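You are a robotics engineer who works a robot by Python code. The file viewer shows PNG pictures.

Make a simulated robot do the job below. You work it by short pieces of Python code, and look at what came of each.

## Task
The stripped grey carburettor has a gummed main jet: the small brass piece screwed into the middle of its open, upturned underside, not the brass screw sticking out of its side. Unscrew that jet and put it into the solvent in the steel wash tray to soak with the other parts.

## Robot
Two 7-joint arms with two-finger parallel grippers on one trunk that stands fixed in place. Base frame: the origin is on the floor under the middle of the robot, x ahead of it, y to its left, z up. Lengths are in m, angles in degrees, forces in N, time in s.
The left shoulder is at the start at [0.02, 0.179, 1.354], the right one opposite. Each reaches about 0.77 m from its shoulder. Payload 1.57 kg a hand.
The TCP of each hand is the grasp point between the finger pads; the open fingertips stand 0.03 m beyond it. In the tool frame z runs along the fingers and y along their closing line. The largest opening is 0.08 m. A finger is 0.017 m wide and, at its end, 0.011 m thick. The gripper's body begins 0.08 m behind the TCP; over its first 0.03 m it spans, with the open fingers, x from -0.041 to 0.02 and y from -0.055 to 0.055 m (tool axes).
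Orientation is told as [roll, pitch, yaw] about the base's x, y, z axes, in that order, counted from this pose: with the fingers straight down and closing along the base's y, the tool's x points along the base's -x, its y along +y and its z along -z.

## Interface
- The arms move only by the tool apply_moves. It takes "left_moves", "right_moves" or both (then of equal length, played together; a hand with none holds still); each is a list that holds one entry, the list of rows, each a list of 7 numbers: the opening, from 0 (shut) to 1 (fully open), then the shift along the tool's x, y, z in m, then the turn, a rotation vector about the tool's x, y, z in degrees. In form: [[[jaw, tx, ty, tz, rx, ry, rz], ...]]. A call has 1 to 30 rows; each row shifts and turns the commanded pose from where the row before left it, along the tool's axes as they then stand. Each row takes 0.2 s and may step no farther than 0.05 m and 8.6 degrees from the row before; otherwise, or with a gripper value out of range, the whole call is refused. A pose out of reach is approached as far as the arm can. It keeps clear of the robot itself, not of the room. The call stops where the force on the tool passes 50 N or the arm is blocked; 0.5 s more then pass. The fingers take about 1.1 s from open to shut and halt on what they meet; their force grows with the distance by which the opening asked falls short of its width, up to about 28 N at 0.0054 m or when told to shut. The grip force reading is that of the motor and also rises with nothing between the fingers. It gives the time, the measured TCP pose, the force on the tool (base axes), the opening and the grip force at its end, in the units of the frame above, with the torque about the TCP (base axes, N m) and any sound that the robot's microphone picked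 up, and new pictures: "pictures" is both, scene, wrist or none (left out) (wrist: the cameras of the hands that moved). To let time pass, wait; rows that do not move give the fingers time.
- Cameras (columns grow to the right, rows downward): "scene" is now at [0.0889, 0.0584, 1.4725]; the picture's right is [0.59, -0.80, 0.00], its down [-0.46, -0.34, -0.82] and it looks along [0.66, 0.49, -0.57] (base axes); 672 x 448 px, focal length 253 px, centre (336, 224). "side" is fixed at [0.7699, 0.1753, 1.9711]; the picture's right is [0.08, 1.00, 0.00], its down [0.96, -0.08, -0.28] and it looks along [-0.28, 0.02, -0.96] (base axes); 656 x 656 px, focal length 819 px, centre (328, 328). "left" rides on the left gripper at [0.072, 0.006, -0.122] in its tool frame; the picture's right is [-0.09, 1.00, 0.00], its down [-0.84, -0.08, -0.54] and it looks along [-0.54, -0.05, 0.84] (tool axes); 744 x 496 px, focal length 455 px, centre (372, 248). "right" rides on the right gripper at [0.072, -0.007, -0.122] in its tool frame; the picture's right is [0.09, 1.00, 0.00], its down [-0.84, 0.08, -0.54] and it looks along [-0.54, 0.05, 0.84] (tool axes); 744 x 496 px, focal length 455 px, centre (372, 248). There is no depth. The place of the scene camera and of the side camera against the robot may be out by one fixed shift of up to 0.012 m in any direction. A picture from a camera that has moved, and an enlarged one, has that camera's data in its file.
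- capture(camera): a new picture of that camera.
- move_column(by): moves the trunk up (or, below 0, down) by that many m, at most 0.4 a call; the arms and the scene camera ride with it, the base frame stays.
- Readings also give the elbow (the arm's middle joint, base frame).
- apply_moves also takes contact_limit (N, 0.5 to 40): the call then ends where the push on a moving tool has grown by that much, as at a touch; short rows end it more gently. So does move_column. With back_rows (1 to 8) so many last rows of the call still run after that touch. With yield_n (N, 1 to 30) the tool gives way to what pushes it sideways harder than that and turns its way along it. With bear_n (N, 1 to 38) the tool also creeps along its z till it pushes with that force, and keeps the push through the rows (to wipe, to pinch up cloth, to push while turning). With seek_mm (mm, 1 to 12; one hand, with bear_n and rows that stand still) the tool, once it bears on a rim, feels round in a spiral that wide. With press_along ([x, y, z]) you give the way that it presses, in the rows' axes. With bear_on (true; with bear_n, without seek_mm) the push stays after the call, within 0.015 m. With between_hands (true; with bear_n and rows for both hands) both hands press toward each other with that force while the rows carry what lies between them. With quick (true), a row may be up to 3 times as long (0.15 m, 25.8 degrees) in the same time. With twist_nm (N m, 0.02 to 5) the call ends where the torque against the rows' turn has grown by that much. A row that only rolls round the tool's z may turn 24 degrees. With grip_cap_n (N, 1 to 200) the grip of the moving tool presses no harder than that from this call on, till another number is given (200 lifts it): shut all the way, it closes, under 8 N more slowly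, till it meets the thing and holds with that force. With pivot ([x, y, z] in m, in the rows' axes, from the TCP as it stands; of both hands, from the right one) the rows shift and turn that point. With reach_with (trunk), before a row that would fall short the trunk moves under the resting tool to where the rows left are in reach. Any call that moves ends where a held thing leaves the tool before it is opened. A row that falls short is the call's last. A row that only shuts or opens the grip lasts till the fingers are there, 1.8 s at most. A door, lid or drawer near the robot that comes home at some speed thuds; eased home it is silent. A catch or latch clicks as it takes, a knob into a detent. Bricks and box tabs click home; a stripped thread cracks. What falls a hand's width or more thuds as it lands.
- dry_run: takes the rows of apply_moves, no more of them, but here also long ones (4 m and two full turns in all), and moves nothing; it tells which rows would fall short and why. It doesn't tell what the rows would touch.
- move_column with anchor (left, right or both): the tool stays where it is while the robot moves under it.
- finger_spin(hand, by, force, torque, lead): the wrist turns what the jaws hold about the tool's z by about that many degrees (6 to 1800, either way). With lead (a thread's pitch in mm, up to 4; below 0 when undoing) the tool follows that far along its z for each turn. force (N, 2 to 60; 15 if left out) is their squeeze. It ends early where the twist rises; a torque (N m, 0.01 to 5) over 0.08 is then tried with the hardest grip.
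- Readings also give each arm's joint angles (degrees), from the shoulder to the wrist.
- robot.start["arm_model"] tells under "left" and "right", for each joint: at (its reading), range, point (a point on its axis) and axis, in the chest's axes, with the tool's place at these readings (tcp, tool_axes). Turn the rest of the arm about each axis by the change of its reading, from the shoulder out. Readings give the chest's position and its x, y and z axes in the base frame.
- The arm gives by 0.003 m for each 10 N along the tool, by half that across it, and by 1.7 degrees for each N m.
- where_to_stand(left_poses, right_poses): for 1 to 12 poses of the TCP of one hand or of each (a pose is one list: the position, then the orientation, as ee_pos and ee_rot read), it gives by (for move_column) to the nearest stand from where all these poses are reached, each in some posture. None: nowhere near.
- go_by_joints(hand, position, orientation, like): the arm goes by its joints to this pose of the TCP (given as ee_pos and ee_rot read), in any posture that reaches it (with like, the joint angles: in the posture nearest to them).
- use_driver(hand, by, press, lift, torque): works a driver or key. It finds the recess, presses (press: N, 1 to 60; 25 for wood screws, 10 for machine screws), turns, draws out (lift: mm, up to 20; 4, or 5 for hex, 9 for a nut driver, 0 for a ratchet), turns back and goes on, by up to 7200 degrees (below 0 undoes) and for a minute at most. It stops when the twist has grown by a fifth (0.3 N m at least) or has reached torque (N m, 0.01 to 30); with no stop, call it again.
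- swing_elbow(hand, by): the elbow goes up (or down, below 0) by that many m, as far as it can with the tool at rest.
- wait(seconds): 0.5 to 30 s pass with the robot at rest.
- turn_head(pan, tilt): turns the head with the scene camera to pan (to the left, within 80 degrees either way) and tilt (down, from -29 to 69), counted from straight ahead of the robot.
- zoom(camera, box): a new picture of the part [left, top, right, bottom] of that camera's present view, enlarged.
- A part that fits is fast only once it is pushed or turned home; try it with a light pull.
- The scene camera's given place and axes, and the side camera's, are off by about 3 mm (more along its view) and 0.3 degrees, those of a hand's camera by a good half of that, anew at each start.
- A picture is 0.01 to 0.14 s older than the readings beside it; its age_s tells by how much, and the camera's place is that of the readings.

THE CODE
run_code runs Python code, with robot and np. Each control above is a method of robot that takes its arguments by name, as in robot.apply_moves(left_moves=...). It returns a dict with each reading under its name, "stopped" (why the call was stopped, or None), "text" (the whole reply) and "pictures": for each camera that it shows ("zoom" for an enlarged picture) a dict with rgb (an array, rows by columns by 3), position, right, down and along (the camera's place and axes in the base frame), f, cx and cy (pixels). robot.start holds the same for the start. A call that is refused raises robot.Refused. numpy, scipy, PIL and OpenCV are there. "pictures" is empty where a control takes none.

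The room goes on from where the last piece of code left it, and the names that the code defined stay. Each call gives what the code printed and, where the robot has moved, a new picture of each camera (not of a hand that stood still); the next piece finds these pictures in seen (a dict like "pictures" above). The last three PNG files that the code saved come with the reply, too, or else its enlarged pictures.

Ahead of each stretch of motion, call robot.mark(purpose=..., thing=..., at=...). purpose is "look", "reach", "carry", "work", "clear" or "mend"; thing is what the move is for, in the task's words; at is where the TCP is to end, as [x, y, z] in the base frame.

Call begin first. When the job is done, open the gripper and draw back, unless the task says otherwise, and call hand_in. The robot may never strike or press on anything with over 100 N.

Request:
begin()

```text
The code runs in /workdir/runs/start0.
clock: 0.0
left_ee_pos: [0.4138, 0.3337, 1.2653]
left_ee_rot: [-0.2, 0.0, 0.0]
left_ft_force: [0.2, -0.4, -0.6]
left_torque: [0.0, 0.02, 0.01]
left_grip_width: 0.0798
left_grip_force: 0.1
left_joint angles: [87.7, 60.8, -62.8, 88.9, 88.3, -115.2, 27.5]
left_elbow: [0.183, 0.4211, 1.3617]
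right_ee_pos: [0.4416, -0.0596, 1.227]
right_ee_rot: [0.0, 0.1, 0.0]
right_ft_force: [-0.4, 0.6, -1.0]
right_torque: [0.01, 0.0, -0.01]
right_grip_width: 0.0799
right_grip_force: 0.0
right_joint angles: [87.2, 23.7, -69.5, 87.2, -93.7, 109.2, -117.6]
right_elbow: [0.2959, -0.2729, 1.3549]
trunk travel left (down, up): [-0.407, 0.163]
chest position: [-0.0001, -0.0003, 1.3531]
chest axes: [[1.0, 0.0, 0.0], [0.0, 1.0, 0.0], [0.0, 0.0, 1.0]]
head pan, tilt: [36.5, 34.6]
at 0 s; pictures: scene, right, left, side
```

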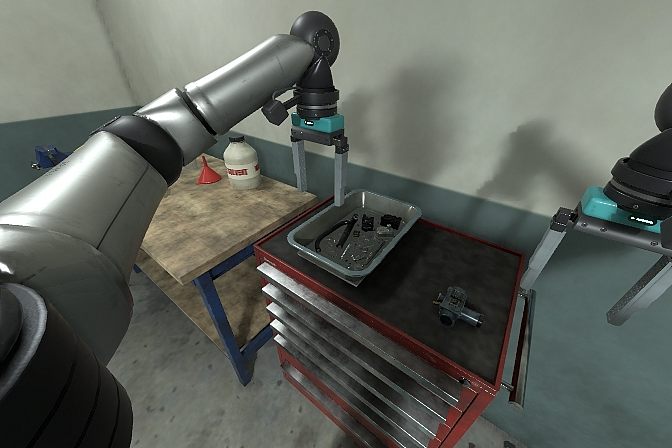

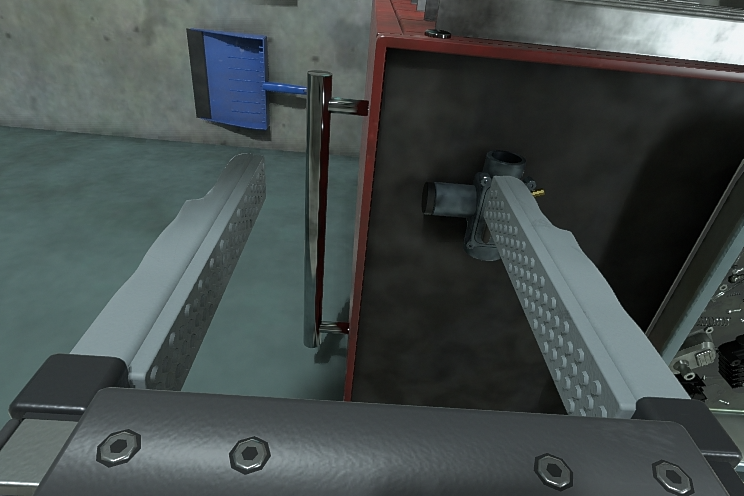

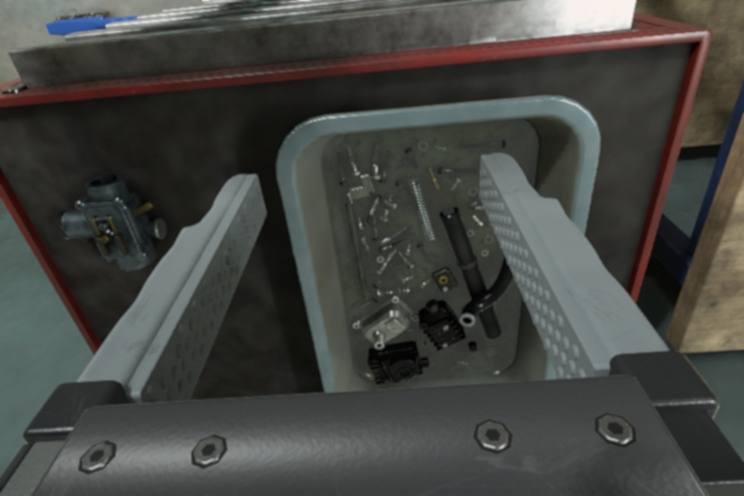

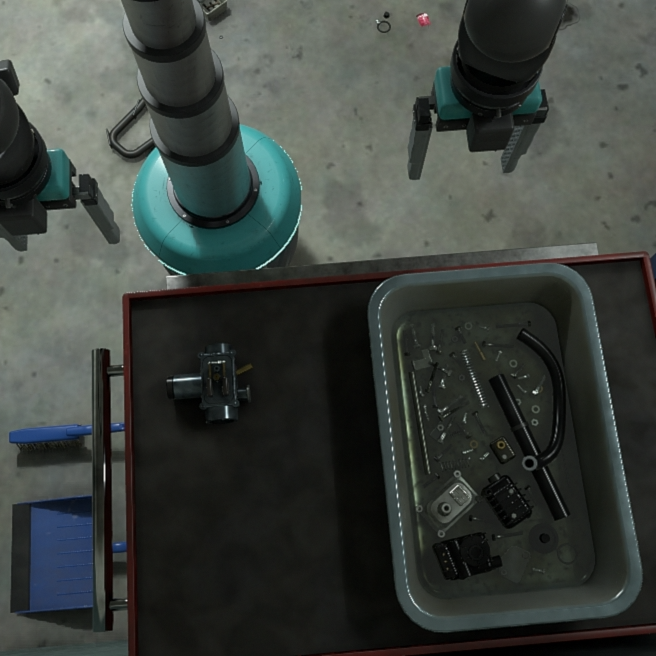

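```python
from PIL import Image
def save(p,name): Image.fromarray(np.asarray(p['rgb']).astype('uint8')).save(name)
print(robot.start.keys())
for k,p in robot.start['pictures'].items():
    print(k,{a:b for a,b in p.items() if a!='rgb'})
z1=robot.zoom(camera='side',box=[155,328,265,438])['pictures']['zoom']; save(z1,'z1.png')
z2=robot.zoom(camera='scene',box=[405,270,515,345])['pictures']['zoom']; save(z2,'z2.png')
z3=robot.zoom(camera='left',box=[45,165,185,285])['pictures']['zoom']; save(z3,'z3.png')
for z in (z1,z2,z3): print({a:(b if a!='rgb' else b.shape) for a,b in z.items()})
print(robot.start['arm_model'])
```

```text
dict_keys(['stopped', 'text', 'clock', 'left_ee_pos', 'left_ee_rot', 'left_ft_force', 'left_torque', 'left_grip_width', 'left_grip_force', 'left_joint angles', 'left_elbow', 'right_ee_pos', 'right_ee_rot', 'right_ft_force', 'right_torque', 'right_grip_width', 'right_grip_force', 'right_joint angles', 'right_elbow', 'trunk travel left (down, up)', 'chest position', 'chest axes', 'head pan, tilt', 'pictures', 'arm_model'])
scene {'position': array([0.0889, 0.0584, 1.4725]), 'right': array([ 0.5947, -0.804 ,  0.    ]), 'down': array([-0.4565, -0.3377, -0.8231]), 'along': array([ 0.6618,  0.4895, -0.5678]), 'f': 253.3, 'cx': 336.0, 'cy': 224.0, 'age_s': 0.025}
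right {'position': array([ 0.3695, -0.0658,  1.3474]), 'right': array([-0.0928,  0.9956, -0.0011]), 'down': array([0.8363, 0.0785, 0.5426]), 'along': array([ 0.5404,  0.0494, -0.84  ]), 'f': 455.0, 'cx': 372.0, 'cy': 248.0, 'age_s': 0.052}
left {'position': array([0.3417, 0.3413, 1.3848]), 'right': array([ 0.092 ,  0.9958, -0.0014]), 'down': array([ 0.8366, -0.0766,  0.5425]), 'along': array([ 0.5401, -0.0511, -0.8401]), 'f': 455.0, 'cx': 372.0, 'cy': 248.0, 'age_s': 0.049}
side {'position': array([0.7699, 0.1753, 1.9711]), 'right': array([0.081 , 0.9967, 0.    ]), 'down': array([ 0.9574, -0.0778, -0.2783]), 'along': array([-0.2773,  0.0225, -0.9605]), 'f': 819.1, 'cx': 328.0, 'cy': 328.0, 'age_s': 0.046}
{'position': array([0.7699, 0.1753, 1.9711]), 'right': array([0.081 , 0.9967, 0.    ]), 'down': array([ 0.9574, -0.0778, -0.2783]), 'along': array([-0.2773,  0.0225, -0.9605]), 'f': 4885.0, 'cx': 1031.7, 'cy': 0.0, 'age_s': 0.046, 'rgb': (656, 656, 3)}
{'position': array([0.0889, 0.0584, 1.4725]), 'right': array([ 0.5947, -0.804 ,  0.    ]), 'down': array([-0.4565, -0.3377, -0.8231]), 'along': array([ 0.6618,  0.4895, -0.5678]), 'f': 1512.8, 'cx': -404.7, 'cy': -274.8, 'age_s': 0.025, 'rgb': (448, 672, 3)}
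{'position': array([0.3417, 0.3413, 1.3848]), 'right': array([ 0.092 ,  0.9958, -0.0014]), 'down': array([ 0.8366, -0.0766,  0.5425]), 'along': array([ 0.5401, -0.0511, -0.8401]), 'f': 1880.6, 'cx': 1434.3, 'cy': 343.1, 'age_s': 0.049, 'rgb': (496, 744, 3)}
{'left': {'at': [87.75, 60.78, -62.83, 88.88, 88.33, -115.17, 27.5], 'range': [[-66.0, 170.0], [-23.0, 147.0], [-147.0, 147.0], [2.0, 144.0], [-164.0, 164.0], [-115.0, 115.0], [-172.0, 172.0]], 'point': [[0.02, 0.1132, 0.0], [0.02, 0.1792, 0.0], [0.0626, 0.2555, -0.0017], [0.1845, 0.4211, 0.0065], [0.267, 0.4101, 0.0423], [0.4138, 0.3339, 0.12], [0.4137, 0.3338, 0.065]], 'axis': [[0.0, -1.0, 0.0], [0.0393, 0.0, 0.9992], [-0.4878, -0.8727, 0.0192], [0.3633, -0.2229, -0.9046], [-0.8031, 0.4172, -0.4254], [-0.4615, -0.8872, 0.001], [0.0004, 0.001, 1.0]], 'slides': [False, False, False, False, False, False, False], 'tcp': [0.4137, 0.3337, -0.09], 'tool_axes': [[-1.0, -0.0004, 0.0004], [-0.0004, 1.0, -0.001], [-0.0004, -0.001, -1.0]]}, 'right': {'at': [87.19, 23.68, -69.53, 87.2, -93.7, 109.17, -117.57], 'range': [[-66.0, 170.0], [-23.0, 147.0], [-147.0, 147.0], [2.0, 144.0], [-164.0, 164.0], [-115.0, 115.0], [-172.0, 172.0]], 'point': [[0.02, -0.1132, 0.0], [0.02, -0.1792, 0.0], [0.0999, -0.2143, -0.0039], [0.2975, -0.2719, -0.0037], [0.3604, -0.2124, 0.0228], [0.4403, -0.0594, 0.0828], [0.4403, -0.0594, 0.0278]], 'axis': [[0.0, -1.0, 0.0], [-0.049, 0.0, -0.9988], [0.9147, -0.4017, -0.0448], [-0.0944, -0.3203, 0.9426], [0.4372, 0.8373, 0.3283], [-0.8864, 0.4628, 0.0], [0.0, 0.0, -1.0]], 'slides': [False, False, False, False, False, False, False], 'tcp': [0.4403, -0.0594, -0.1272], 'tool_axes': [[-1.0, 0.0, 0.0], [0.0, 1.0, 0.0], [0.0, 0.0, -1.0]]}}
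at 0 s; pictures: z1.png, z2.png, z3.png
```

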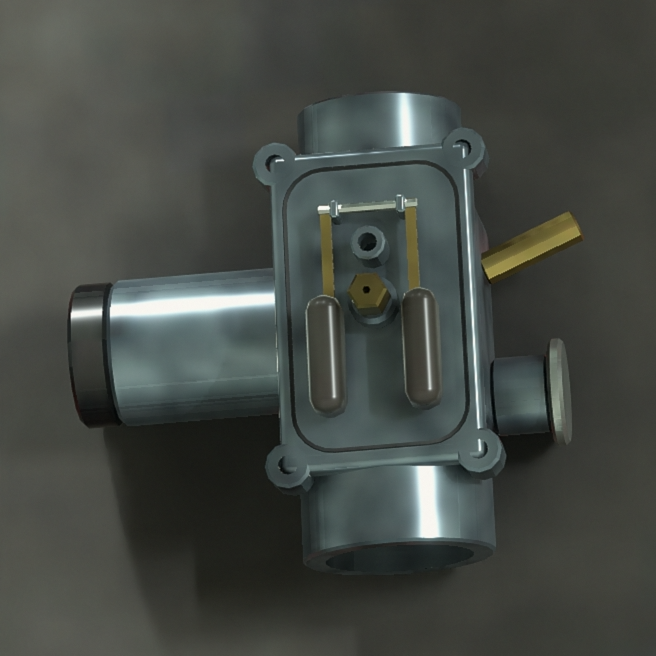

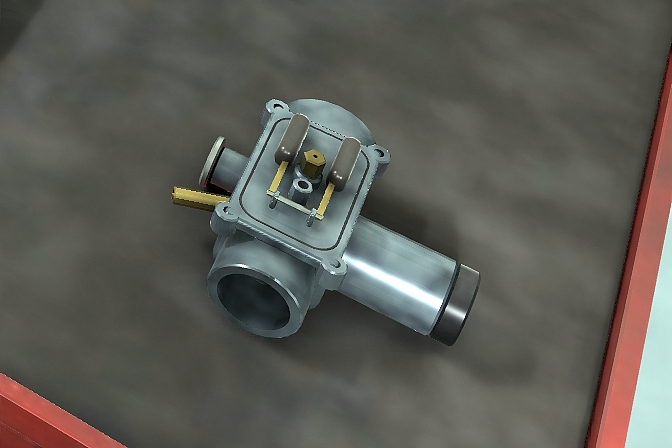

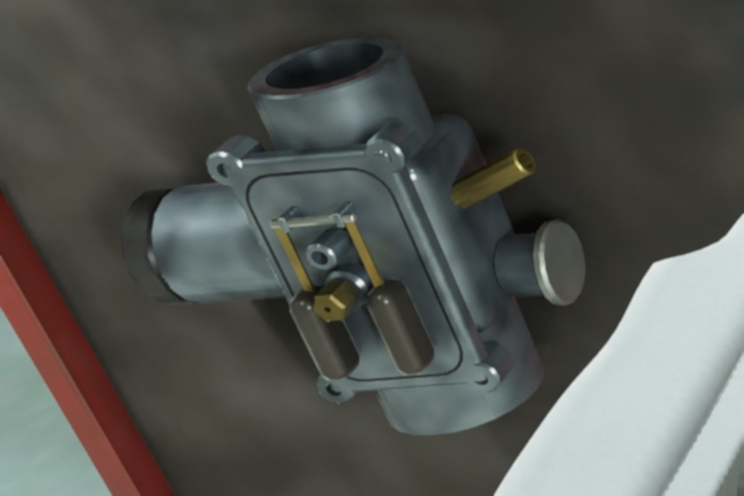

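```python
def ray(p,u,v):
    d=p['along']+p['right']*(u-p['cx'])/p['f']+p['down']*(v-p['cy'])/p['f']
    return np.array(p['position'],float),d/np.linalg.norm(d)
def tri(*obs):
    A=np.zeros((3,3));b=np.zeros(3);rs=[ray(*o) for o in obs]
    for o,d in rs:
        M=np.eye(3)-np.outer(d,d);A+=M;b+=M@o
    X=np.linalg.solve(A,b)
    return X,[np.round(1000*np.linalg.norm(np.cross(X-o,d)),2) for o,d in rs]
def proj(p,X):
    r=np.asarray(X)-p['position'];z=r@p['along']
    return np.array([p['cx']+p['f']*(r@p['right'])/z,p['cy']+p['f']*(r@p['down'])/z])
def onz(p,u,v,z):
    o,d=ray(p,u,v);return o+d*(z-o[2])/d[2]
np.set_printoptions(precision=4,suppress=True)
pts={'jet':[(366.5,289),(316,156),(328,309)],
'pilot':[(368,241),(301.5,185),(319,257)],
'earA':[(272,162),(335,266),(222,165)],
'earB':[(464,147),(227,209),(384,153)],
'earC':[(286,465),(381,153),(333,388)],
'earD':[(481,449),(277,105),(481,375)]}
for k,(a,b,c) in pts.items():
    print(k,tri((z1,*a),(z2,*b),(z3,*c)),tri((z1,*a),(z2,*b)))
z4=robot.zoom(camera='right',box=[410,140,560,270])['pictures']['zoom']; save(z4,'z4.png')
z5=robot.zoom(camera='side',box=[350,250,656,650])['pictures']['zoom']; save(z5,'z5.png')
z6=robot.zoom(camera='scene',box=[270,180,435,295])['pictures']['zoom']; save(z6,'z6.png')
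```

```text
jet (array([0.5457, 0.0638, 1.0199]), [np.float64(3.41), np.float64(2.25), np.float64(3.54)]) (array([0.5451, 0.0626, 1.0238]), [np.float64(1.56), np.float64(1.56)])
pilot (array([0.5345, 0.064 , 1.0147]), [np.float64(3.52), np.float64(1.99), np.float64(3.16)]) (array([0.5339, 0.063 , 1.0182]), [np.float64(1.86), np.float64(1.86)])
earA (array([0.5142, 0.0444, 1.005 ]), [np.float64(3.88), np.float64(2.23), np.float64(3.52)]) (array([0.5137, 0.0433, 1.0091]), [np.float64(2.01), np.float64(2.01)])
earB (array([0.5143, 0.0834, 1.0065]), [np.float64(3.53), np.float64(2.34), np.float64(3.57)]) (array([0.514 , 0.0822, 1.0105]), [np.float64(1.71), np.float64(1.71)])
earC (array([0.5767, 0.0443, 1.0049]), [np.float64(3.29), np.float64(2.62), np.float64(3.72)]) (array([0.5763, 0.0433, 1.0091]), [np.float64(1.52), np.float64(1.52)])
earD (array([0.5762, 0.0832, 1.0059]), [np.float64(2.9), np.float64(2.74), np.float64(3.48)]) (array([0.5763, 0.0822, 1.0098]), [np.float64(1.52), np.float64(1.52)])
at 0 s; pictures: z4.png, z5.png, z6.png
```

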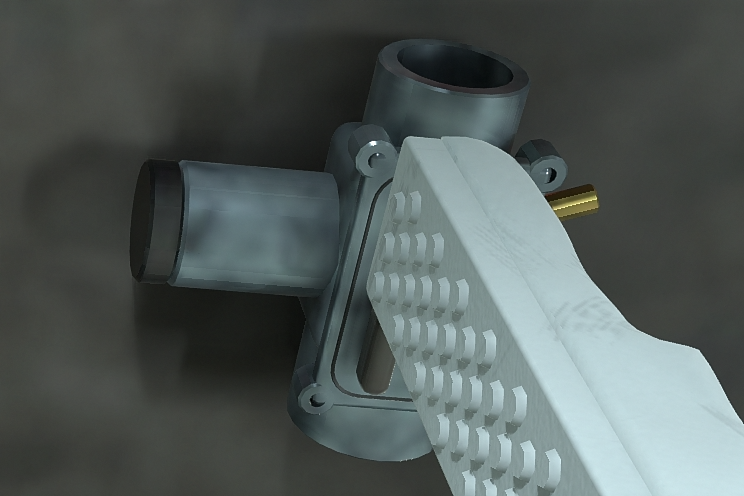

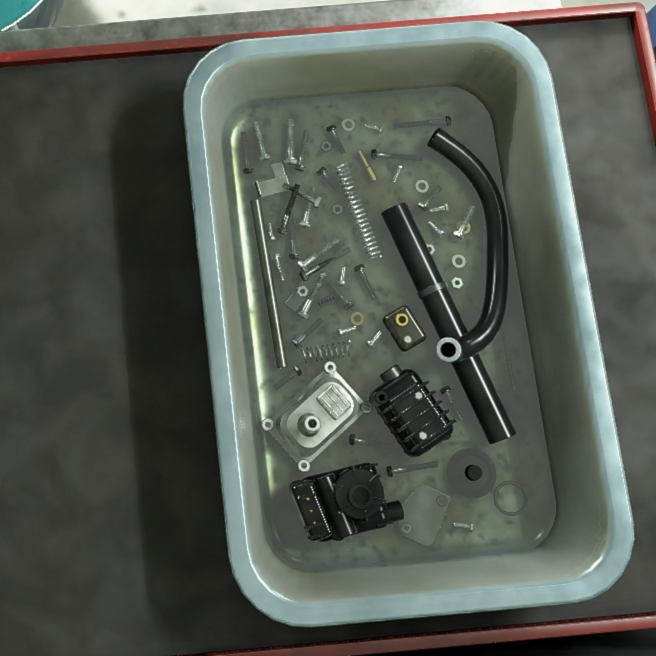

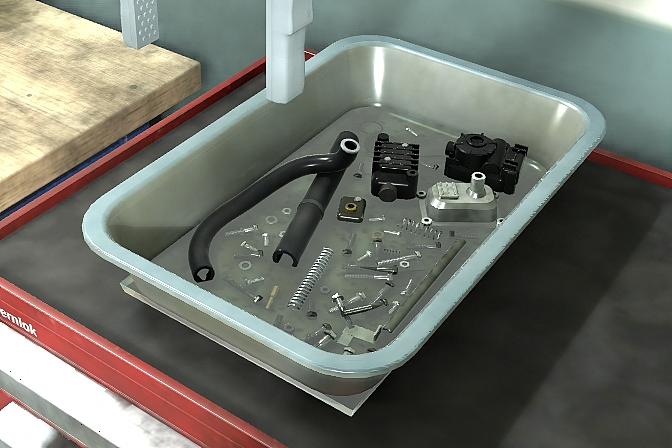

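```python
from PIL import ImageDraw
def crop(p,box,s,name,marks=(),grid=10):
    im=Image.fromarray(np.asarray(p['rgb']).astype('uint8')).crop(box)
    im=im.resize((im.width*s,im.height*s),Image.BICUBIC);d=ImageDraw.Draw(im)
    for u in range((box[0]//grid+1)*grid,box[2],grid):
        x=(u-box[0])*s;d.line([x,0,x,6],fill='yellow');d.text((x-8,8),str(u),fill='yellow')
    for v in range((box[1]//grid+1)*grid,box[3],grid):
        y=(v-box[1])*s;d.line([0,y,6,y],fill='yellow');d.text((8,y-5),str(v),fill='yellow')
    for (u,v) in marks:
        x=(u-box[0])*s;y=(v-box[1])*s;d.ellipse([x-2,y-2,x+2,y+2],fill='red')
    im.save(name)
crop(z1,(290,190,460,430),4,'c1.png')
crop(z2,(255,95,395,235),6,'c2.png')
crop(z3,(260,190,450,400),4,'c3.png')
for k,a in {'earA':(376,158),'earB':(549,174),'earC':(316,400)}.items():
    print(k,tri((z4,*a),(z3,*pts[k][2])))
```

```text
earA (array([0.5177, 0.0431, 0.9982]), [np.float64(1.54), np.float64(1.54)])
earB (array([0.518 , 0.0818, 0.9983]), [np.float64(1.44), np.float64(1.44)])
earC (array([0.5804, 0.0431, 0.9983]), [np.float64(1.64), np.float64(1.64)])
at 0 s; pictures: c1.png, c2.png, c3.png
```

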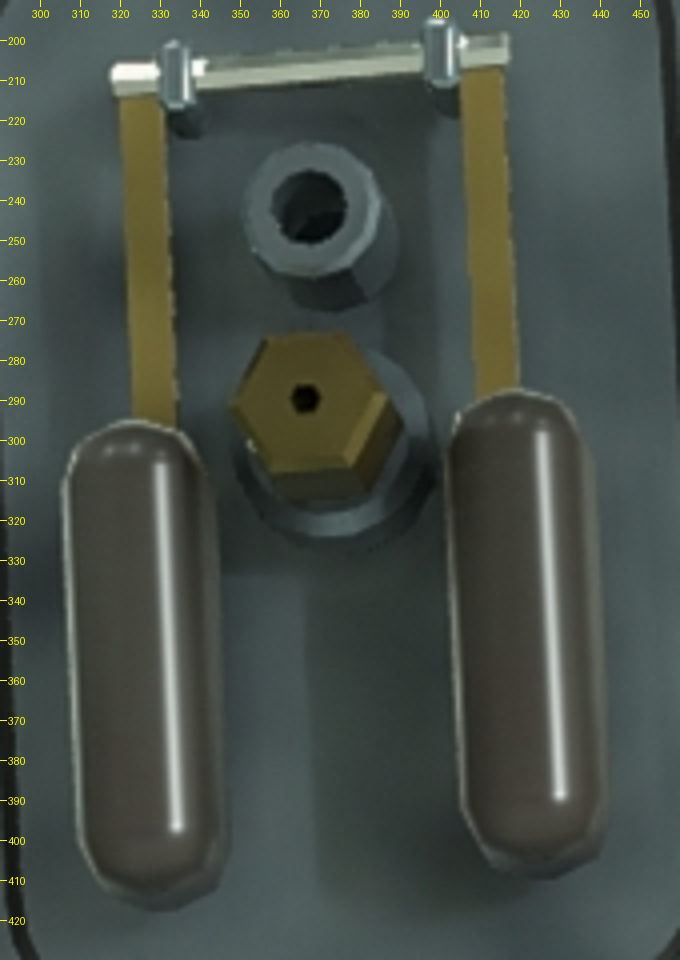

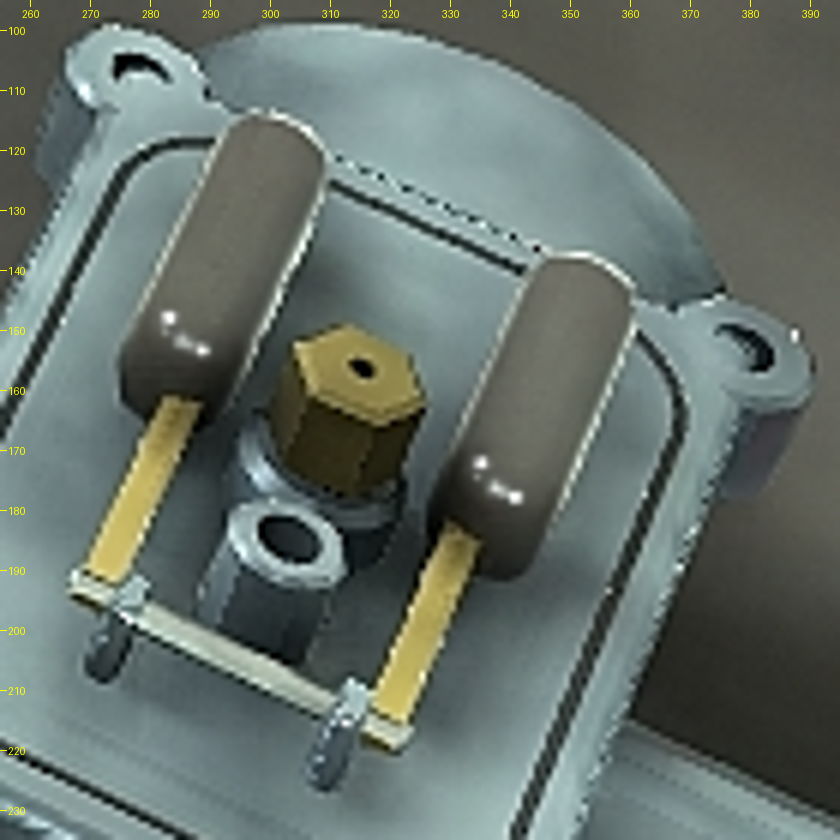

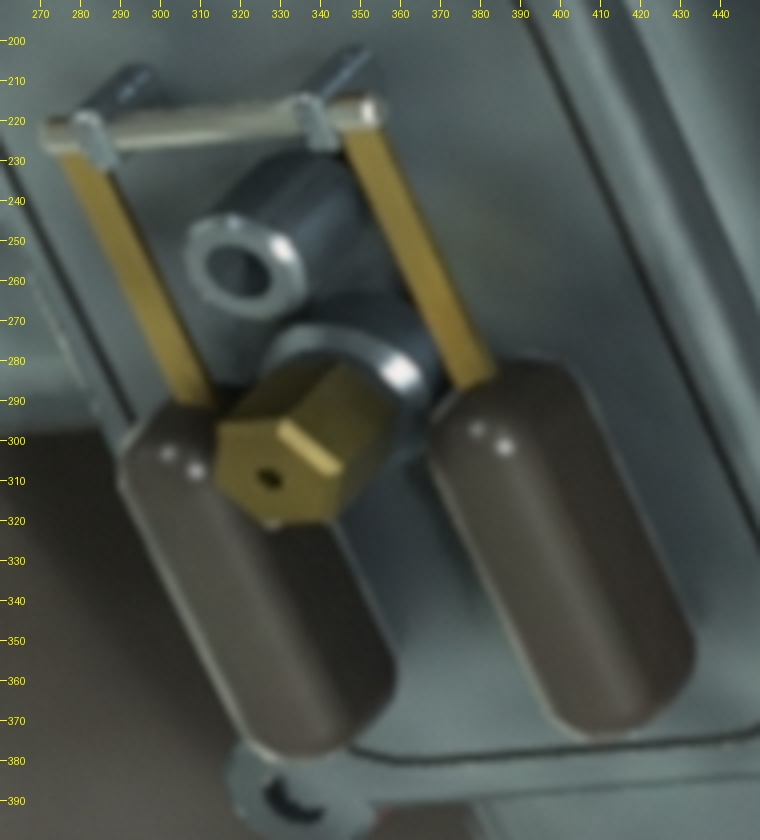

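```python
for k,(a,b) in {'jet':[(366.3,289.5),(315.3,156.3)],'fl-y near':[(324,313),(337,182)],'fl-y far':[(328,399),(351,147)],'fl+y near':[(420,306),(285,157)],'fl+y far':[(423.5,391),(299,124)],'post':[(373,303),(308,172)],'pilot':[(367.5,241.7),(303,185)],'pin-y':[(318,209),(323,218)],'pin+y':[(417,202),(267,192)]}.items():
    print(k,tri((z1,*a),(z2,*b)))
s1=robot.zoom(camera='side',box=[395,85,555,195])['pictures']['zoom']; save(s1,'s1.png')
s2=robot.zoom(camera='scene',box=[265,140,377,215])['pictures']['zoom']; save(s2,'s2.png')
s3=robot.zoom(camera='side',box=[0,150,130,270])['pictures']['zoom']; save(s3,'s3.png')
```

```text
jet (array([0.5451, 0.0627, 1.0235]), [np.float64(1.69), np.float64(1.69)])
fl-y near (array([0.5471, 0.0529, 1.0142]), [np.float64(1.73), np.float64(1.73)])
fl-y far (array([0.5651, 0.0532, 1.0163]), [np.float64(1.63), np.float64(1.63)])
fl+y near (array([0.5472, 0.072 , 1.0144]), [np.float64(1.56), np.float64(1.56)])
fl+y far (array([0.565 , 0.0722, 1.0161]), [np.float64(1.65), np.float64(1.65)])
post (array([0.5457, 0.0628, 1.0139]), [np.float64(1.8), np.float64(1.8)])
pilot (array([0.5341, 0.0627, 1.0183]), [np.float64(1.69), np.float64(1.69)])
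pin-y (array([0.5259, 0.0528, 1.0157]), [np.float64(1.69), np.float64(1.69)])
pin+y (array([0.526 , 0.0726, 1.0153]), [np.float64(1.62), np.float64(1.62)])
at 0 s; pictures: s1.png, s2.png, s3.png
```

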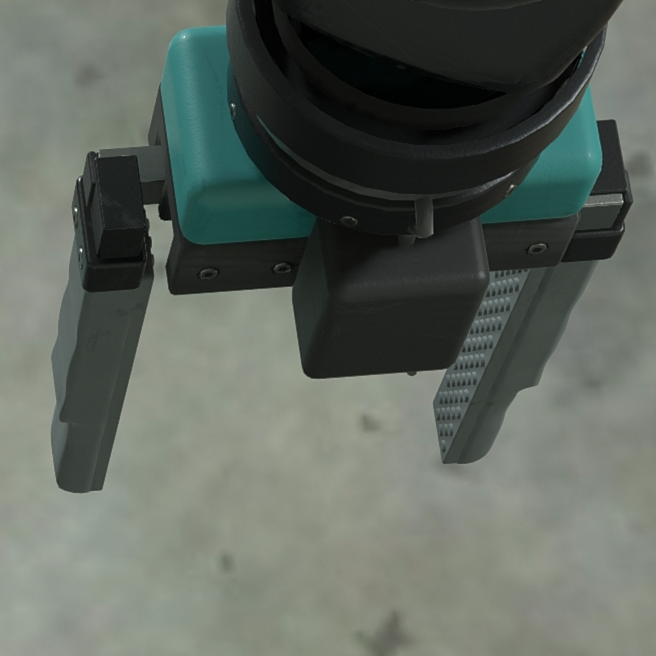

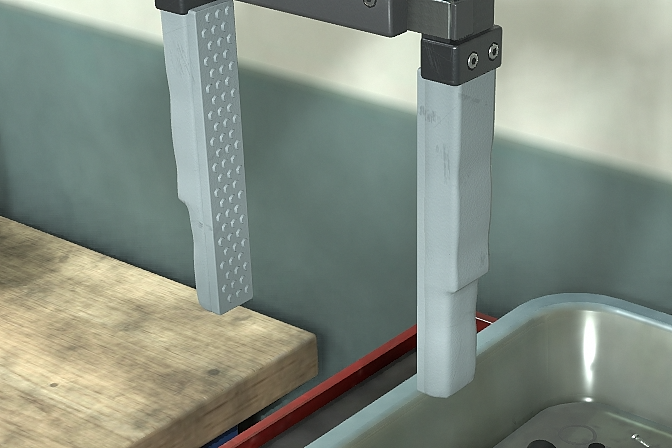

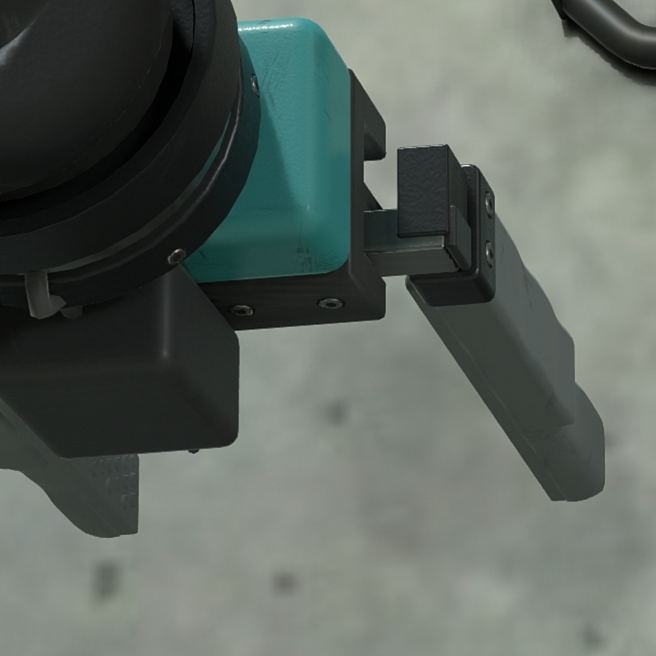

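```python
h1=robot.zoom(camera='left',box=[222,100,522,300])['pictures']['zoom']; save(h1,'h1.png')
h2=robot.zoom(camera='right',box=[222,100,522,300])['pictures']['zoom']; save(h2,'h2.png')
h3=robot.zoom(camera='scene',box=[504,225,672,337])['pictures']['zoom']; save(h3,'h3.png')
print(tri((s1,444,463),(s2,253,298)),tri((s1,433,404),(s2,220,314)))
```

```text
(array([0.4174, 0.3745, 1.2437]), [np.float64(1.66), np.float64(1.66)]) (array([0.4018, 0.3743, 1.2442]), [np.float64(1.26), np.float64(1.26)])
at 0 s; pictures: h1.png, h2.png, h3.png
```

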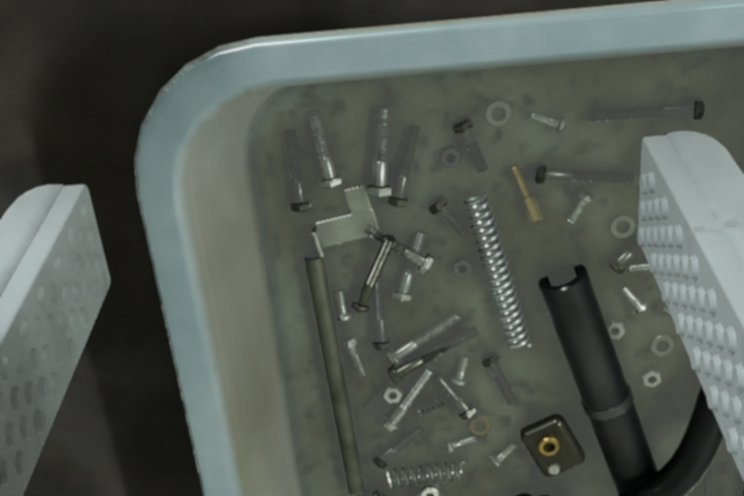

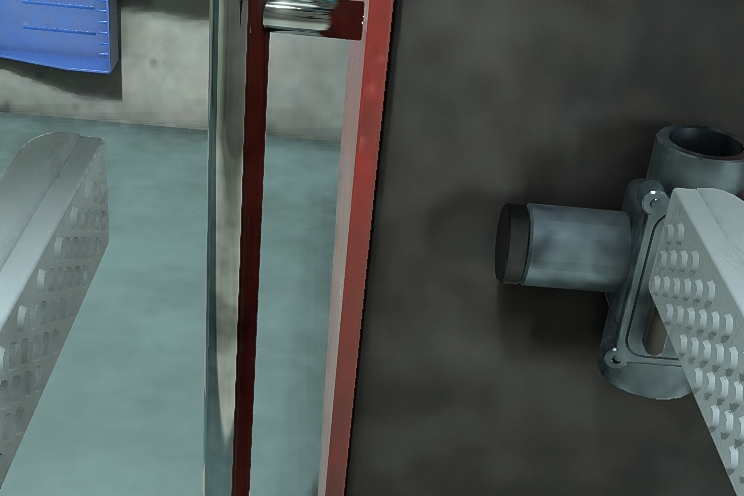

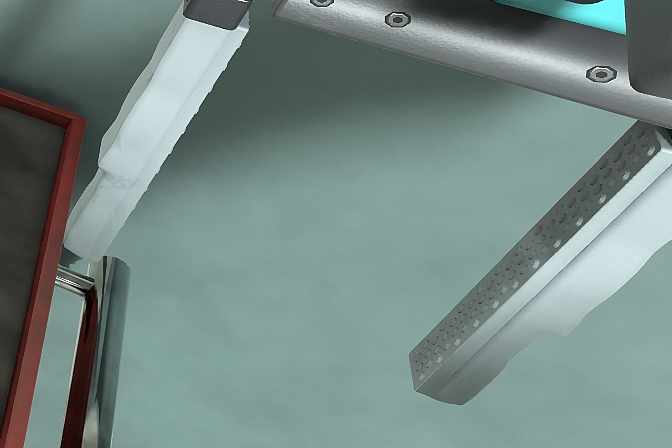

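```python
from scipy.spatial.transform import Rotation as Ro, Slerp
from scipy.optimize import least_squares
R0=np.diag([-1.,1,-1])
def Rof(rpy): return Ro.from_euler('xyz',rpy,degrees=True).as_matrix()@R0
def rpyof(R): return Ro.from_matrix(R@R0.T).as_euler('xyz',degrees=True)
st=robot.start
def pose(r,h): return np.array(r[h+'_ee_pos'],float),Rof(r[h+'_ee_rot'])
def corr(p,e):
    q=dict(p);R=Ro.from_rotvec(e[3:6]).as_matrix()
    q['position']=p['position']+e[:3]
    for k in('right','down','along'):q[k]=R@p[k]
    return q
cams={'side':0,'scene':1,'left':2,'right':3}
fobs=[('side',s1,'left',-1,1,(444,463)),('side',s1,'left',1,1,(433,404)),('scene',s2,'left',-1,1,(253,298)),('scene',s2,'left',1,1,(220,314)),
('side',s1,'left',-1,-1,(102,490)),('scene',s2,'left',1,-1,(417,390)),('side',s3,'right',-1,1,(551,500)),('side',s3,'right',-1,-1,(138,533)),
('scene',h3,'right',-1,-1,(409,355)),('scene',h3,'right',1,-1,(415,391)),
('left',h1,'left',1,-1,(86,184)),('left',h1,'left',-1,-1,(111,280)),('left',h1,'left',1,1,(642,137)),('left',h1,'left',-1,1,(638,239)),
('right',h2,'right',1,-1,(105,138)),('right',h2,'right',-1,-1,(109,241)),('right',h2,'right',1,1,(673,188)),('right',h2,'right',-1,1,(649,287))]
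P={'jet':[('side',z1,(366.3,289.5)),('scene',z2,(315.3,156.3)),('left',z3,(327.3,309.5))],
'pilot':[('side',z1,(367.5,241.7)),('scene',z2,(303,185)),('left',z3,(320,257.5))],
'earA':[('side',z1,(272,162)),('scene',z2,(335,266)),('left',z3,(222,165)),('right',z4,(376,158))],
'earB':[('side',z1,(464,147)),('scene',z2,(227,209)),('left',z3,(384,153)),('right',z4,(549,174))],
'earC':[('side',z1,(286,465)),('scene',z2,(379,153)),('left',z3,(333,389)),('right',z4,(316,400))],
'earD':[('side',z1,(481,449)),('scene',z2,(278,107)),('left',z3,(481,375))],
'ring':[('side',z5,(402,320)),('scene',z6,(350,207)),('left',h1,(548,446))],
'nut1':[('side',z5,(302,291)),('scene',z6,(320,264)),('left',h1,(392,396))],
'nut2':[('side',z5,(457,283)),('scene',z6,(285,211)),('left',h1,(652,379))],
'wash':[('side',z5,(458,261)),('scene',z6,(271,219)),('left',h1,(662,345))]}
names=list(P)
X0=np.concatenate([tri(*[(p,*uv) for c,p,uv in P[n]])[0] for n in names])
def unpack(x):
    E=x[:24].reshape(4,6).copy();sh=x[24:27];E[:2,:3]+=sh
    return E,x[27:30],x[30:].reshape(-1,3)
def res(x):
    E,g,X=unpack(x);r=[]
    e=x[:24].reshape(4,6)
    r+=list((e[:2,:3]/0.003).ravel())+list((e[:2,3:]/0.005).ravel())+list((e[2:,:3]/0.0017).ravel())+list((e[2:,3:]/0.003).ravel())+list(x[24:27]/0.007)+list(g/0.001)
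    for c,p,h,sx,sy,uv in fobs:
        t,R=pose(st,h);W=t+R@np.array([sx*(0.008+g[0]),sy*(0.04+g[1]),0.03+g[2]])
        q=corr(p,E[cams[c]]);d=(W-q['position'])@q['along']
        r+=list((proj(q,W)-uv)/q['f']*d/0.0004)
    for n,W in zip(names,X):
        for c,p,uv in P[n]:
            q=corr(p,E[cams[c]]);r+=list((proj(q,W)-uv)/1.0)
    return np.array(r)
sol=least_squares(res,np.r_[np.zeros(30),X0],x_scale=0.001)
E,g,X=unpack(sol.x);print(E,g,sol.cost);print(np.round(sol.fun[30:],1))
for n,W in zip(names,X):print(n,W)
```

```text
[[ 0.0025  0.0116 -0.0103 -0.0127 -0.0025  0.0081]
 [-0.0044  0.0118 -0.0082 -0.0186 -0.0126 -0.0215]
 [ 0.0005  0.0012  0.0044 -0.0091  0.0017  0.0058]
 [ 0.0015 -0.002  -0.0011 -0.0024 -0.0016 -0.0005]] [0.0001 0.0004 0.001 ] 2482.3346981749696
[ -1.    2.    0.2   0.5  -3.1  -1.1  -2.8   0.5   0.7   0.2   1.9   0.7
   0.3   0.6   3.8  -1.1   1.6  -1.    3.   -0.6   0.9  -0.5   0.1  -0.5
  -1.3   0.9  -1.5   0.4   0.7   0.1   0.7   0.1  -0.3   0.1  -0.8  -0.3
  -1.1   0.7  -2.6  -0.9  -0.7  -0.5  -0.6   0.7  -2.   -0.7  -0.9  -0.5
   1.   -0.9   0.1  -0.3   0.3   1.2  -1.3  -0.6   0.1   0.7  -0.7   3.
  -0.9   1.9   1.4  -0.4  -1.8   0.6  -5.2  -0.5  -1.2  -0.9  -0.4   1.1
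  -2.9   0.4  -6.7   0.4  -0.4   1.4  -1.1   1.8  -8.8   1.   -3.    2.3
  13.2 -15.8  58.4  -2.9  18.8 -12.7   0.1   1.2  -8.9   1.2  -3.4   2.6
   0.4   0.9 -10.1   2.1  -3.8   3.4]
jet [0.5515 0.0588 1.0156]
pilot [0.5405 0.0587 1.0102]
earA [0.5198 0.039  1.0008]
earB [0.52   0.0778 1.0008]
earC [0.5826 0.0393 1.0008]
earD [0.5822 0.0781 1.0007]
ring [0.6538 0.3895 0.9806]
nut1 [0.615  0.3316 0.9791]
nut2 [0.6281 0.4365 0.9704]
wash [0.6115 0.4401 0.9697]
at 0 s; pictures: none, as the robot has not moved
```

```python
P['nut1']=[P['nut1'][0],P['nut1'][2]]
sol=least_squares(res,np.r_[np.zeros(30),X0],x_scale=0.001,loss='soft_l1')
E,g,X=unpack(sol.x);print(E,g,sol.cost);print(np.round(sol.fun[30:],1))
for n,W in zip(names,X):print(n,W)
C=lambda c,p:corr(p,E[cams[c]])
sp=st['pictures']
print('cap centre',tri((C('right',z4),143,221),(C('side',z1),78,357)))
print('bore near',tri((C('right',z4),456,66),(C('left',z3),323,66),(C('scene',z2),254,301)))
print('knob',tri((C('left',z3),563,262),(C('side',z1),561,391)))
print('cart corner',tri((C('right',sp['right']),379,35),(C('side',sp['side']),123,294),(C('scene',sp['scene']),499,391)))
print('handle near',tri((C('right',sp['right']),320,73),(C('side',sp['side']),100,349),(C('scene',sp['scene']),516,403)))
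print('handle far',tri((C('right',sp['right']),313,346),(C('side',sp['side']),103,629),(C('scene',sp['scene']),531,291)))
```

```text
[[-0.0005 -0.0022 -0.0081  0.0015 -0.007  -0.    ]
 [-0.001  -0.0037 -0.005  -0.004  -0.0033  0.0028]
 [ 0.0003 -0.0001  0.004  -0.0013 -0.0015  0.0034]
 [ 0.0016 -0.0026  0.0002  0.0002  0.0011  0.002 ]] [0.0001 0.0007 0.0006] 17.32896108043552
[-0.9  0.8  0.1 -0.5 -0.2 -0.5 -0.1  0.9  0.5 -0.7  0.2 -0.   0.2  0.7
  0.2 -0.4  0.1 -0.3  0.1  0.1 -0.1  0.1 -0.6  0.1  0.4  0.1  0.3 -0.4
  0.2  0.2  0.  -0.  -0.1  0.5 -0.6 -0.1  0.1  0.3  0.1 -0.7 -0.3 -0.7
  0.1  0.4 -0.1 -0.8 -0.4 -0.8  0.4 -0.8  0.4 -0.2  0.5  1.  -0.7 -0.5
 -0.1  0.   0.   2.4  0.1  0.8  0.5 -0.1  0.1  0.4 -0.   0.2 -0.6 -0.7
  0.3  0.4 -1.2 -0.4 -1.3  0.4  0.7  0.9 -0.5  0.1  0.4 -0.5  0.4 -0.3
  0.3  0.  -0.2 -0.   0.2 -0.   0.9 -0.4  0.1 -0.4  0.3 -0.2 -0.4  0.5
 -0.2  0.4]
jet [0.5516 0.0603 1.0141]
pilot [0.5406 0.0604 1.0086]
earA [0.5199 0.0407 0.999 ]
earB [0.5201 0.0796 0.9991]
earC [0.5827 0.0411 0.9994]
earD [0.5824 0.0797 0.9992]
ring [0.6552 0.3924 0.9797]
nut1 [0.627  0.3237 0.9721]
nut2 [0.6299 0.44   0.969 ]
wash [0.6133 0.4436 0.9681]
cap centre (array([ 0.5518, -0.0036,  0.9751]), [np.float64(0.53), np.float64(0.53)])
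bore near (array([0.5055, 0.0601, 0.978 ]), [np.float64(0.29), np.float64(0.26), np.float64(0.11)])
knob (array([0.5667, 0.0946, 0.9717]), [np.float64(0.38), np.float64(0.38)])
cart corner (array([ 0.4232, -0.0588,  0.9695]), [np.float64(1.66), np.float64(0.98), np.float64(0.86)])
handle near (array([ 0.4721, -0.1087,  0.8913]), [np.float64(1.77), np.float64(0.81), np.float64(1.52)])
handle far (array([ 0.8299, -0.1072,  0.8911]), [np.float64(1.92), np.float64(0.39), np.float64(1.77)])
at 0 s; pictures: none, as the robot has not moved
```

```python
JET=X[0].copy()
def Rhold(t,camdown=True):
    t=np.radians(t);z=np.array([0,np.sin(t),-np.cos(t)]);x=np.array([0,-np.cos(t),-np.sin(t)])*(1 if camdown else -1)
    return np.c_[x,np.cross(z,x),z]
def fk(h,q,chest):
    m=st['arm_model'][h];R=np.eye(3);t=np.zeros(3);ps=[]
    for i in range(7):
        p=np.array(m['point'][i]);a=np.array(m['axis'][i]);a=a/np.linalg.norm(a)
        ps.append(R@p+t+chest)
        Ri=Ro.from_rotvec(a*np.radians(q[i]-m['at'][i])).as_matrix()
        t=R@(p-Ri@p)+t;R=R@Ri
    return R@np.array(m['tcp'])+t+chest,R@np.array(m['tool_axes']).T,ps
def ik(h,p,R,q0,chest):
    rg=np.array(st['arm_model'][h]['range']);q0=np.clip(q0,rg[:,0]+.01,rg[:,1]-.01)
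    def f(q):
        a,b,_=fk(h,q,chest);return np.r_[(a-p)*1000,Ro.from_matrix(b@R.T).as_rotvec()*300,(q-q0)*0.01]
    s=least_squares(f,q0,bounds=(rg[:,0],rg[:,1]));return s.x,np.linalg.norm(s.fun[:6])
def onerow(p0,Ra,p1,Rb,j): return [j,*(Ra.T@(p1-p0)),*np.degrees(Ro.from_matrix(Ra.T@Rb).as_rotvec())]
pL=JET+[0,0,0.026]
for t in(50,55,60):
  for cd in (True,False):
    R=Rhold(t,cd);p=np.array([JET[0],0.030,0.971])-0.03*R[:,2]
    w=robot.where_to_stand(left_poses=[[*pL,0,0,-60],[*pL,0,0,60],[*(pL+[0,0,0.03]),0,0,0]],right_poses=[[*p,*rpyof(R)]]*3)
    print(t,cd,p,rpyof(R),w['text'])
    for cz in(1.23,1.2):
        q=np.array(st['right_joint angles']);p0,Ra=pose(st,'right');p0=p0+[0,0,cz-1.353];sl=Slerp([0,1],Ro.from_matrix([Ra,R]))
        for s in np.linspace(0,1,10): q,e=ik('right',p0+(p-p0)*s,sl(s).as_matrix(),q,np.array([0,0,cz]))
        print('   ',cz,q.round(0),round(e,2))
for cz in(1.25,1.23,1.2):
    for yaw in(-60,0,60):
        q,e=ik('left',pL,Rof([0,0,yaw]),np.array(st['left_joint angles']),np.array([0,0,cz]));print(cz,yaw,q.round(0),round(e,2))
```

```text
50 True [0.5516 0.007  0.9903] [  0. -50.  90.] by: None
    1.23 [  95.    9. -145.   43. -164.  -59. -103.] 0.0
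    1.2 [ 100.   10. -145.   46. -164.  -60. -101.] 0.0
50 False [0.5516 0.007  0.9903] [  0.  50. -90.] by: None
    1.23 [ 67.  14. -54.  43. -79.  76. -75.] 0.0
    1.2 [ 69.  15. -54.  46. -79.  77. -71.] 0.0
55 True [0.5516 0.0054 0.9882] [  0. -55.  90.] by: None
    1.23 [  92.   10. -143.   40. -160.  -62. -107.] 0.0
    1.2 [  97.   12. -143.   45. -161.  -61. -105.] 0.0
55 False [0.5516 0.0054 0.9882] [  0.  55. -90.] by: None
    1.23 [ 65.  14. -52.  40. -76.  76. -79.] 0.0
    1.2 [ 67.  16. -52.  45. -75.  77. -75.] 0.0
60 True [0.5516 0.004  0.986 ] [  0. -60.  90.] by: None
    1.23 [  89.   10. -144.   37. -155.  -65. -111.] 0.0
    1.2 [  95.   12. -143.   42. -156.  -64. -109.] 0.0
60 False [0.5516 0.004  0.986 ] [  0.  60. -90.] by: None
    1.23 [ 64.  13. -49.  37. -72.  76. -84.] 0.0
    1.2 [ 65.  16. -49.  42. -72.  77. -79.] 0.0
1.25 -60 [ 85.   6. -76.  41.  77. -95. -27.] 0.01
1.25 0 [ 85.   6. -74.  41.  75. -96.  33.] 0.01
1.25 60 [ 84.   6. -72.  41.  72. -97.  93.] 0.0
1.23 -60 [ 87.   6. -76.  41.  78. -97. -27.] 0.01
1.23 0 [ 87.   6. -74.  41.  76. -98.  33.] 0.01
1.23 60 [ 86.   6. -71.  40.  73. -99.  93.] 0.0
1.2 -60 [  90.    5.  -75.   39.   78. -100.  -27.] 0.01
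1.2 0 [  90.    5.  -73.   39.   77. -100.   32.] 0.01
1.2 60 [  89.    5.  -71.   39.   74. -101.   92.] 0.01
at 0 s; pictures: scene, side
```

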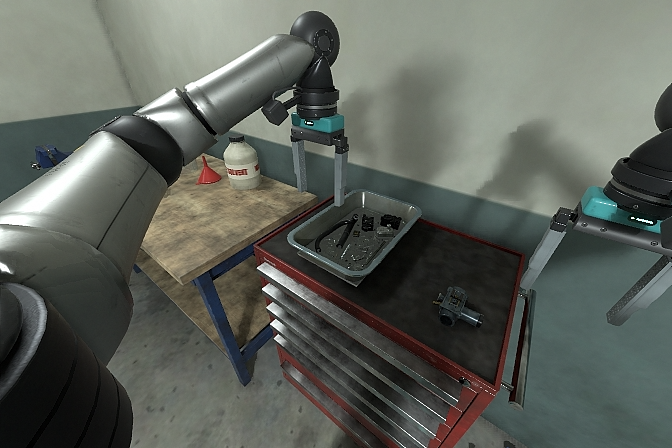

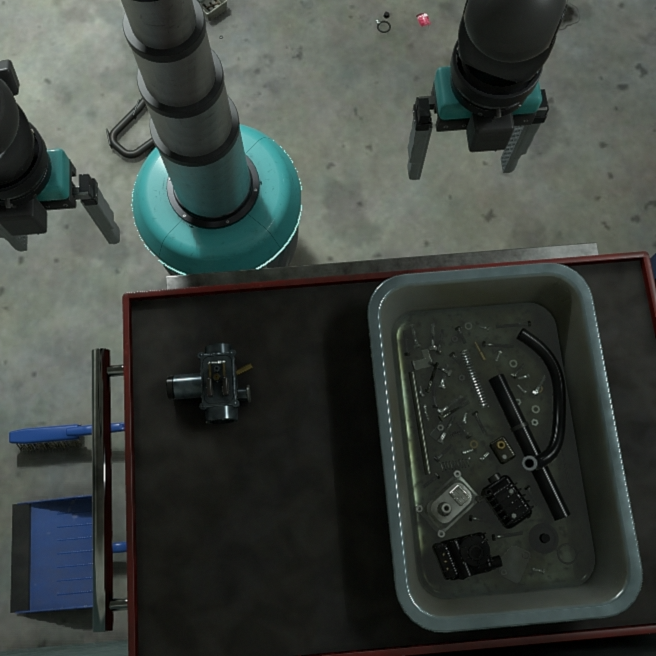

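```python
for yaw in(-60,0,60):
    print('L',yaw,robot.where_to_stand(left_poses=[[*pL,0,0,yaw]])['text'])
for t in(30,40,50,55,60,70):
  for cd in (True,False):
    R=Rhold(t,cd);p=np.array([JET[0],0.030,0.971])-0.03*R[:,2]
    print(t,cd,robot.where_to_stand(right_poses=[[*p,*rpyof(R)]])['text'], '| both', robot.where_to_stand(left_poses=[[*pL,0,0,0]],right_poses=[[*p,*rpyof(R)]])['text'])
print(robot.dry_run(left_moves=[[onerow(*pose(st,'left'),pL,Rof([0,0,0]),0.3)]])['text'])
R=Rhold(55,False);p=np.array([JET[0],0.030,0.971])-0.03*R[:,2]
print(robot.dry_run(right_moves=[[onerow(*pose(st,'right'),p,R,1)]])['text'])
```

```text
L -60 by: None
L 0 by: None
L 60 by: None
30 True by: None | both by: None
30 False by: None | both by: None
40 True by: -0.2 | both by: None
40 False by: -0.2 | both by: None
50 True by: -0.2 | both by: None
50 False by: -0.2 | both by: None
55 True by: -0.2 | both by: None
55 False by: -0.2 | both by: None
60 True by: -0.3 | both by: None
60 False by: -0.3 | both by: None
70 True by: -0.3 | both by: None
70 False by: -0.3 | both by: None
every row is in reach
right hand would fall short: row 1 (row 1: the arm is stretched; short by 0.051 m and 19.0 degrees; the last pose is in reach with the trunk moved by -0.1 m; with reach_with the robot looks for a place from which the rows are in reach)
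at 0 s; pictures: scene, side
```

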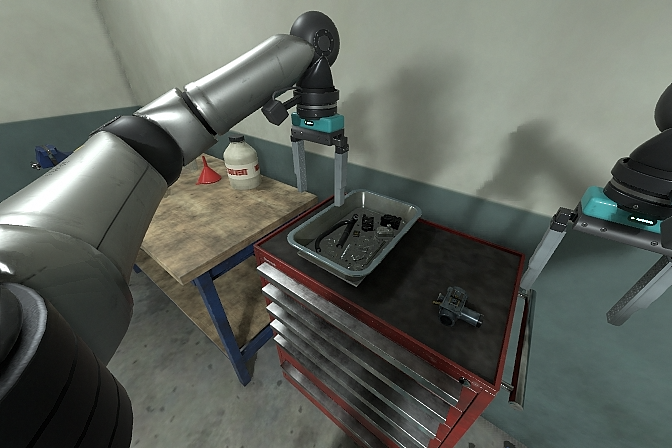

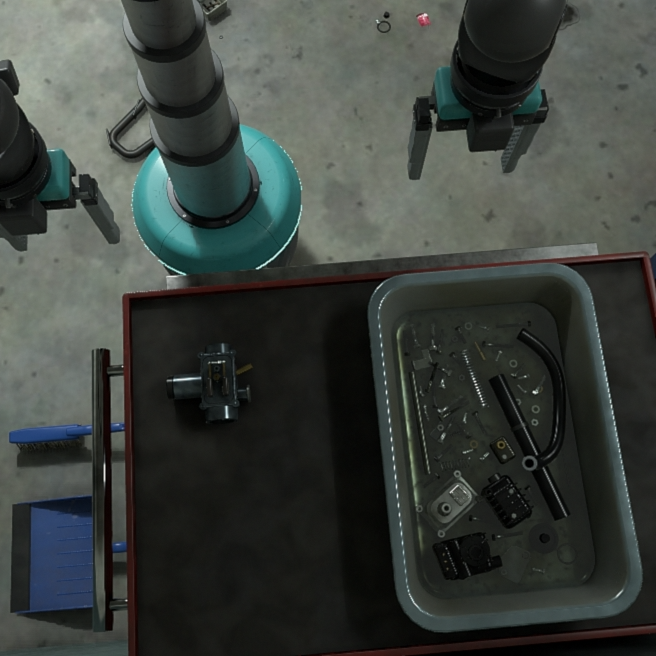

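```python
for z in(1.01,1.02,1.03,1.04,1.05,1.06):
    print(z,'side',onz(C('side',z5),184,110,z)[:2],onz(C('side',z5),229,555,z)[:2],'right',onz(C('right',sp['right']),742,165,z)[:2],onz(C('right',sp['right']),648,332,z)[:2],'scene',onz(C('scene',z6),418,349,z)[:2])
cs=[(357,273.5),(376,273),(386,289),(377,305.5),(358,306.5),(347.5,291)]
W=np.array([onz(C('side',z1),*c,JET[2]) for c in cs]);W-=W.mean(0)
print(np.degrees(np.arctan2(W[:,1],W[:,0]))%60,np.linalg.norm(W,axis=1))
print('solvent corner',onz(C('scene',z6),352,408,0.975),onz(C('scene',z6),352,415,0.96))
for n,uv in {'a':(400,275),'b':(420,165),'c':(385,185),'d':(310,110),'e':(385,440),'f':(490,380)}.items(): print(n,onz(C('side',z5),*uv,0.967))
t1=robot.zoom(camera='side',box=[390,300,560,470])['pictures']['zoom']; save(t1,'t1.png')
t2=robot.zoom(camera='left',box=[300,110,600,390])['pictures']['zoom']; save(t2,'t2.png')
t3=robot.zoom(camera='scene',box=[295,210,407,290])['pictures']['zoom']; save(t3,'t3.png')
```

```text
1.01 side [0.4918 0.2466] [0.8068 0.2473] right [0.4823 0.2352] [0.6609 0.2364] scene [0.5161 0.2521]
1.02 side [0.4947 0.2458] [0.8065 0.2465] right [0.479  0.2262] [0.6524 0.2274] scene [0.5067 0.2478]
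1.03 side [0.4976 0.245 ] [0.8061 0.2458] right [0.4757 0.2172] [0.6438 0.2184] scene [0.4974 0.2435]
1.04 side [0.5005 0.2443] [0.8057 0.245 ] right [0.4724 0.2082] [0.6352 0.2094] scene [0.488  0.2392]
1.05 side [0.5034 0.2435] [0.8053 0.2442] right [0.4691 0.1992] [0.6266 0.2003] scene [0.4787 0.2349]
1.06 side [0.5063 0.2427] [0.8049 0.2434] right [0.4658 0.1902] [0.618  0.1913] scene [0.4693 0.2306]
[27.7463 29.0773 27.6506 28.8958 29.5554 29.1829] [0.0039 0.0038 0.0038 0.0038 0.0038 0.0039]
solvent corner [0.4758 0.2748 0.975 ] [0.4825 0.2782 0.96  ]
a [0.6203 0.3987 0.967 ]
b [0.5374 0.4257 0.967 ]
c [0.5509 0.3969 0.967 ]
d [0.4871 0.3471 0.967 ]
e [0.7388 0.3713 0.967 ]
f [0.7025 0.4538 0.967 ]
at 0 s; pictures: t1.png, t2.png, t3.png
```

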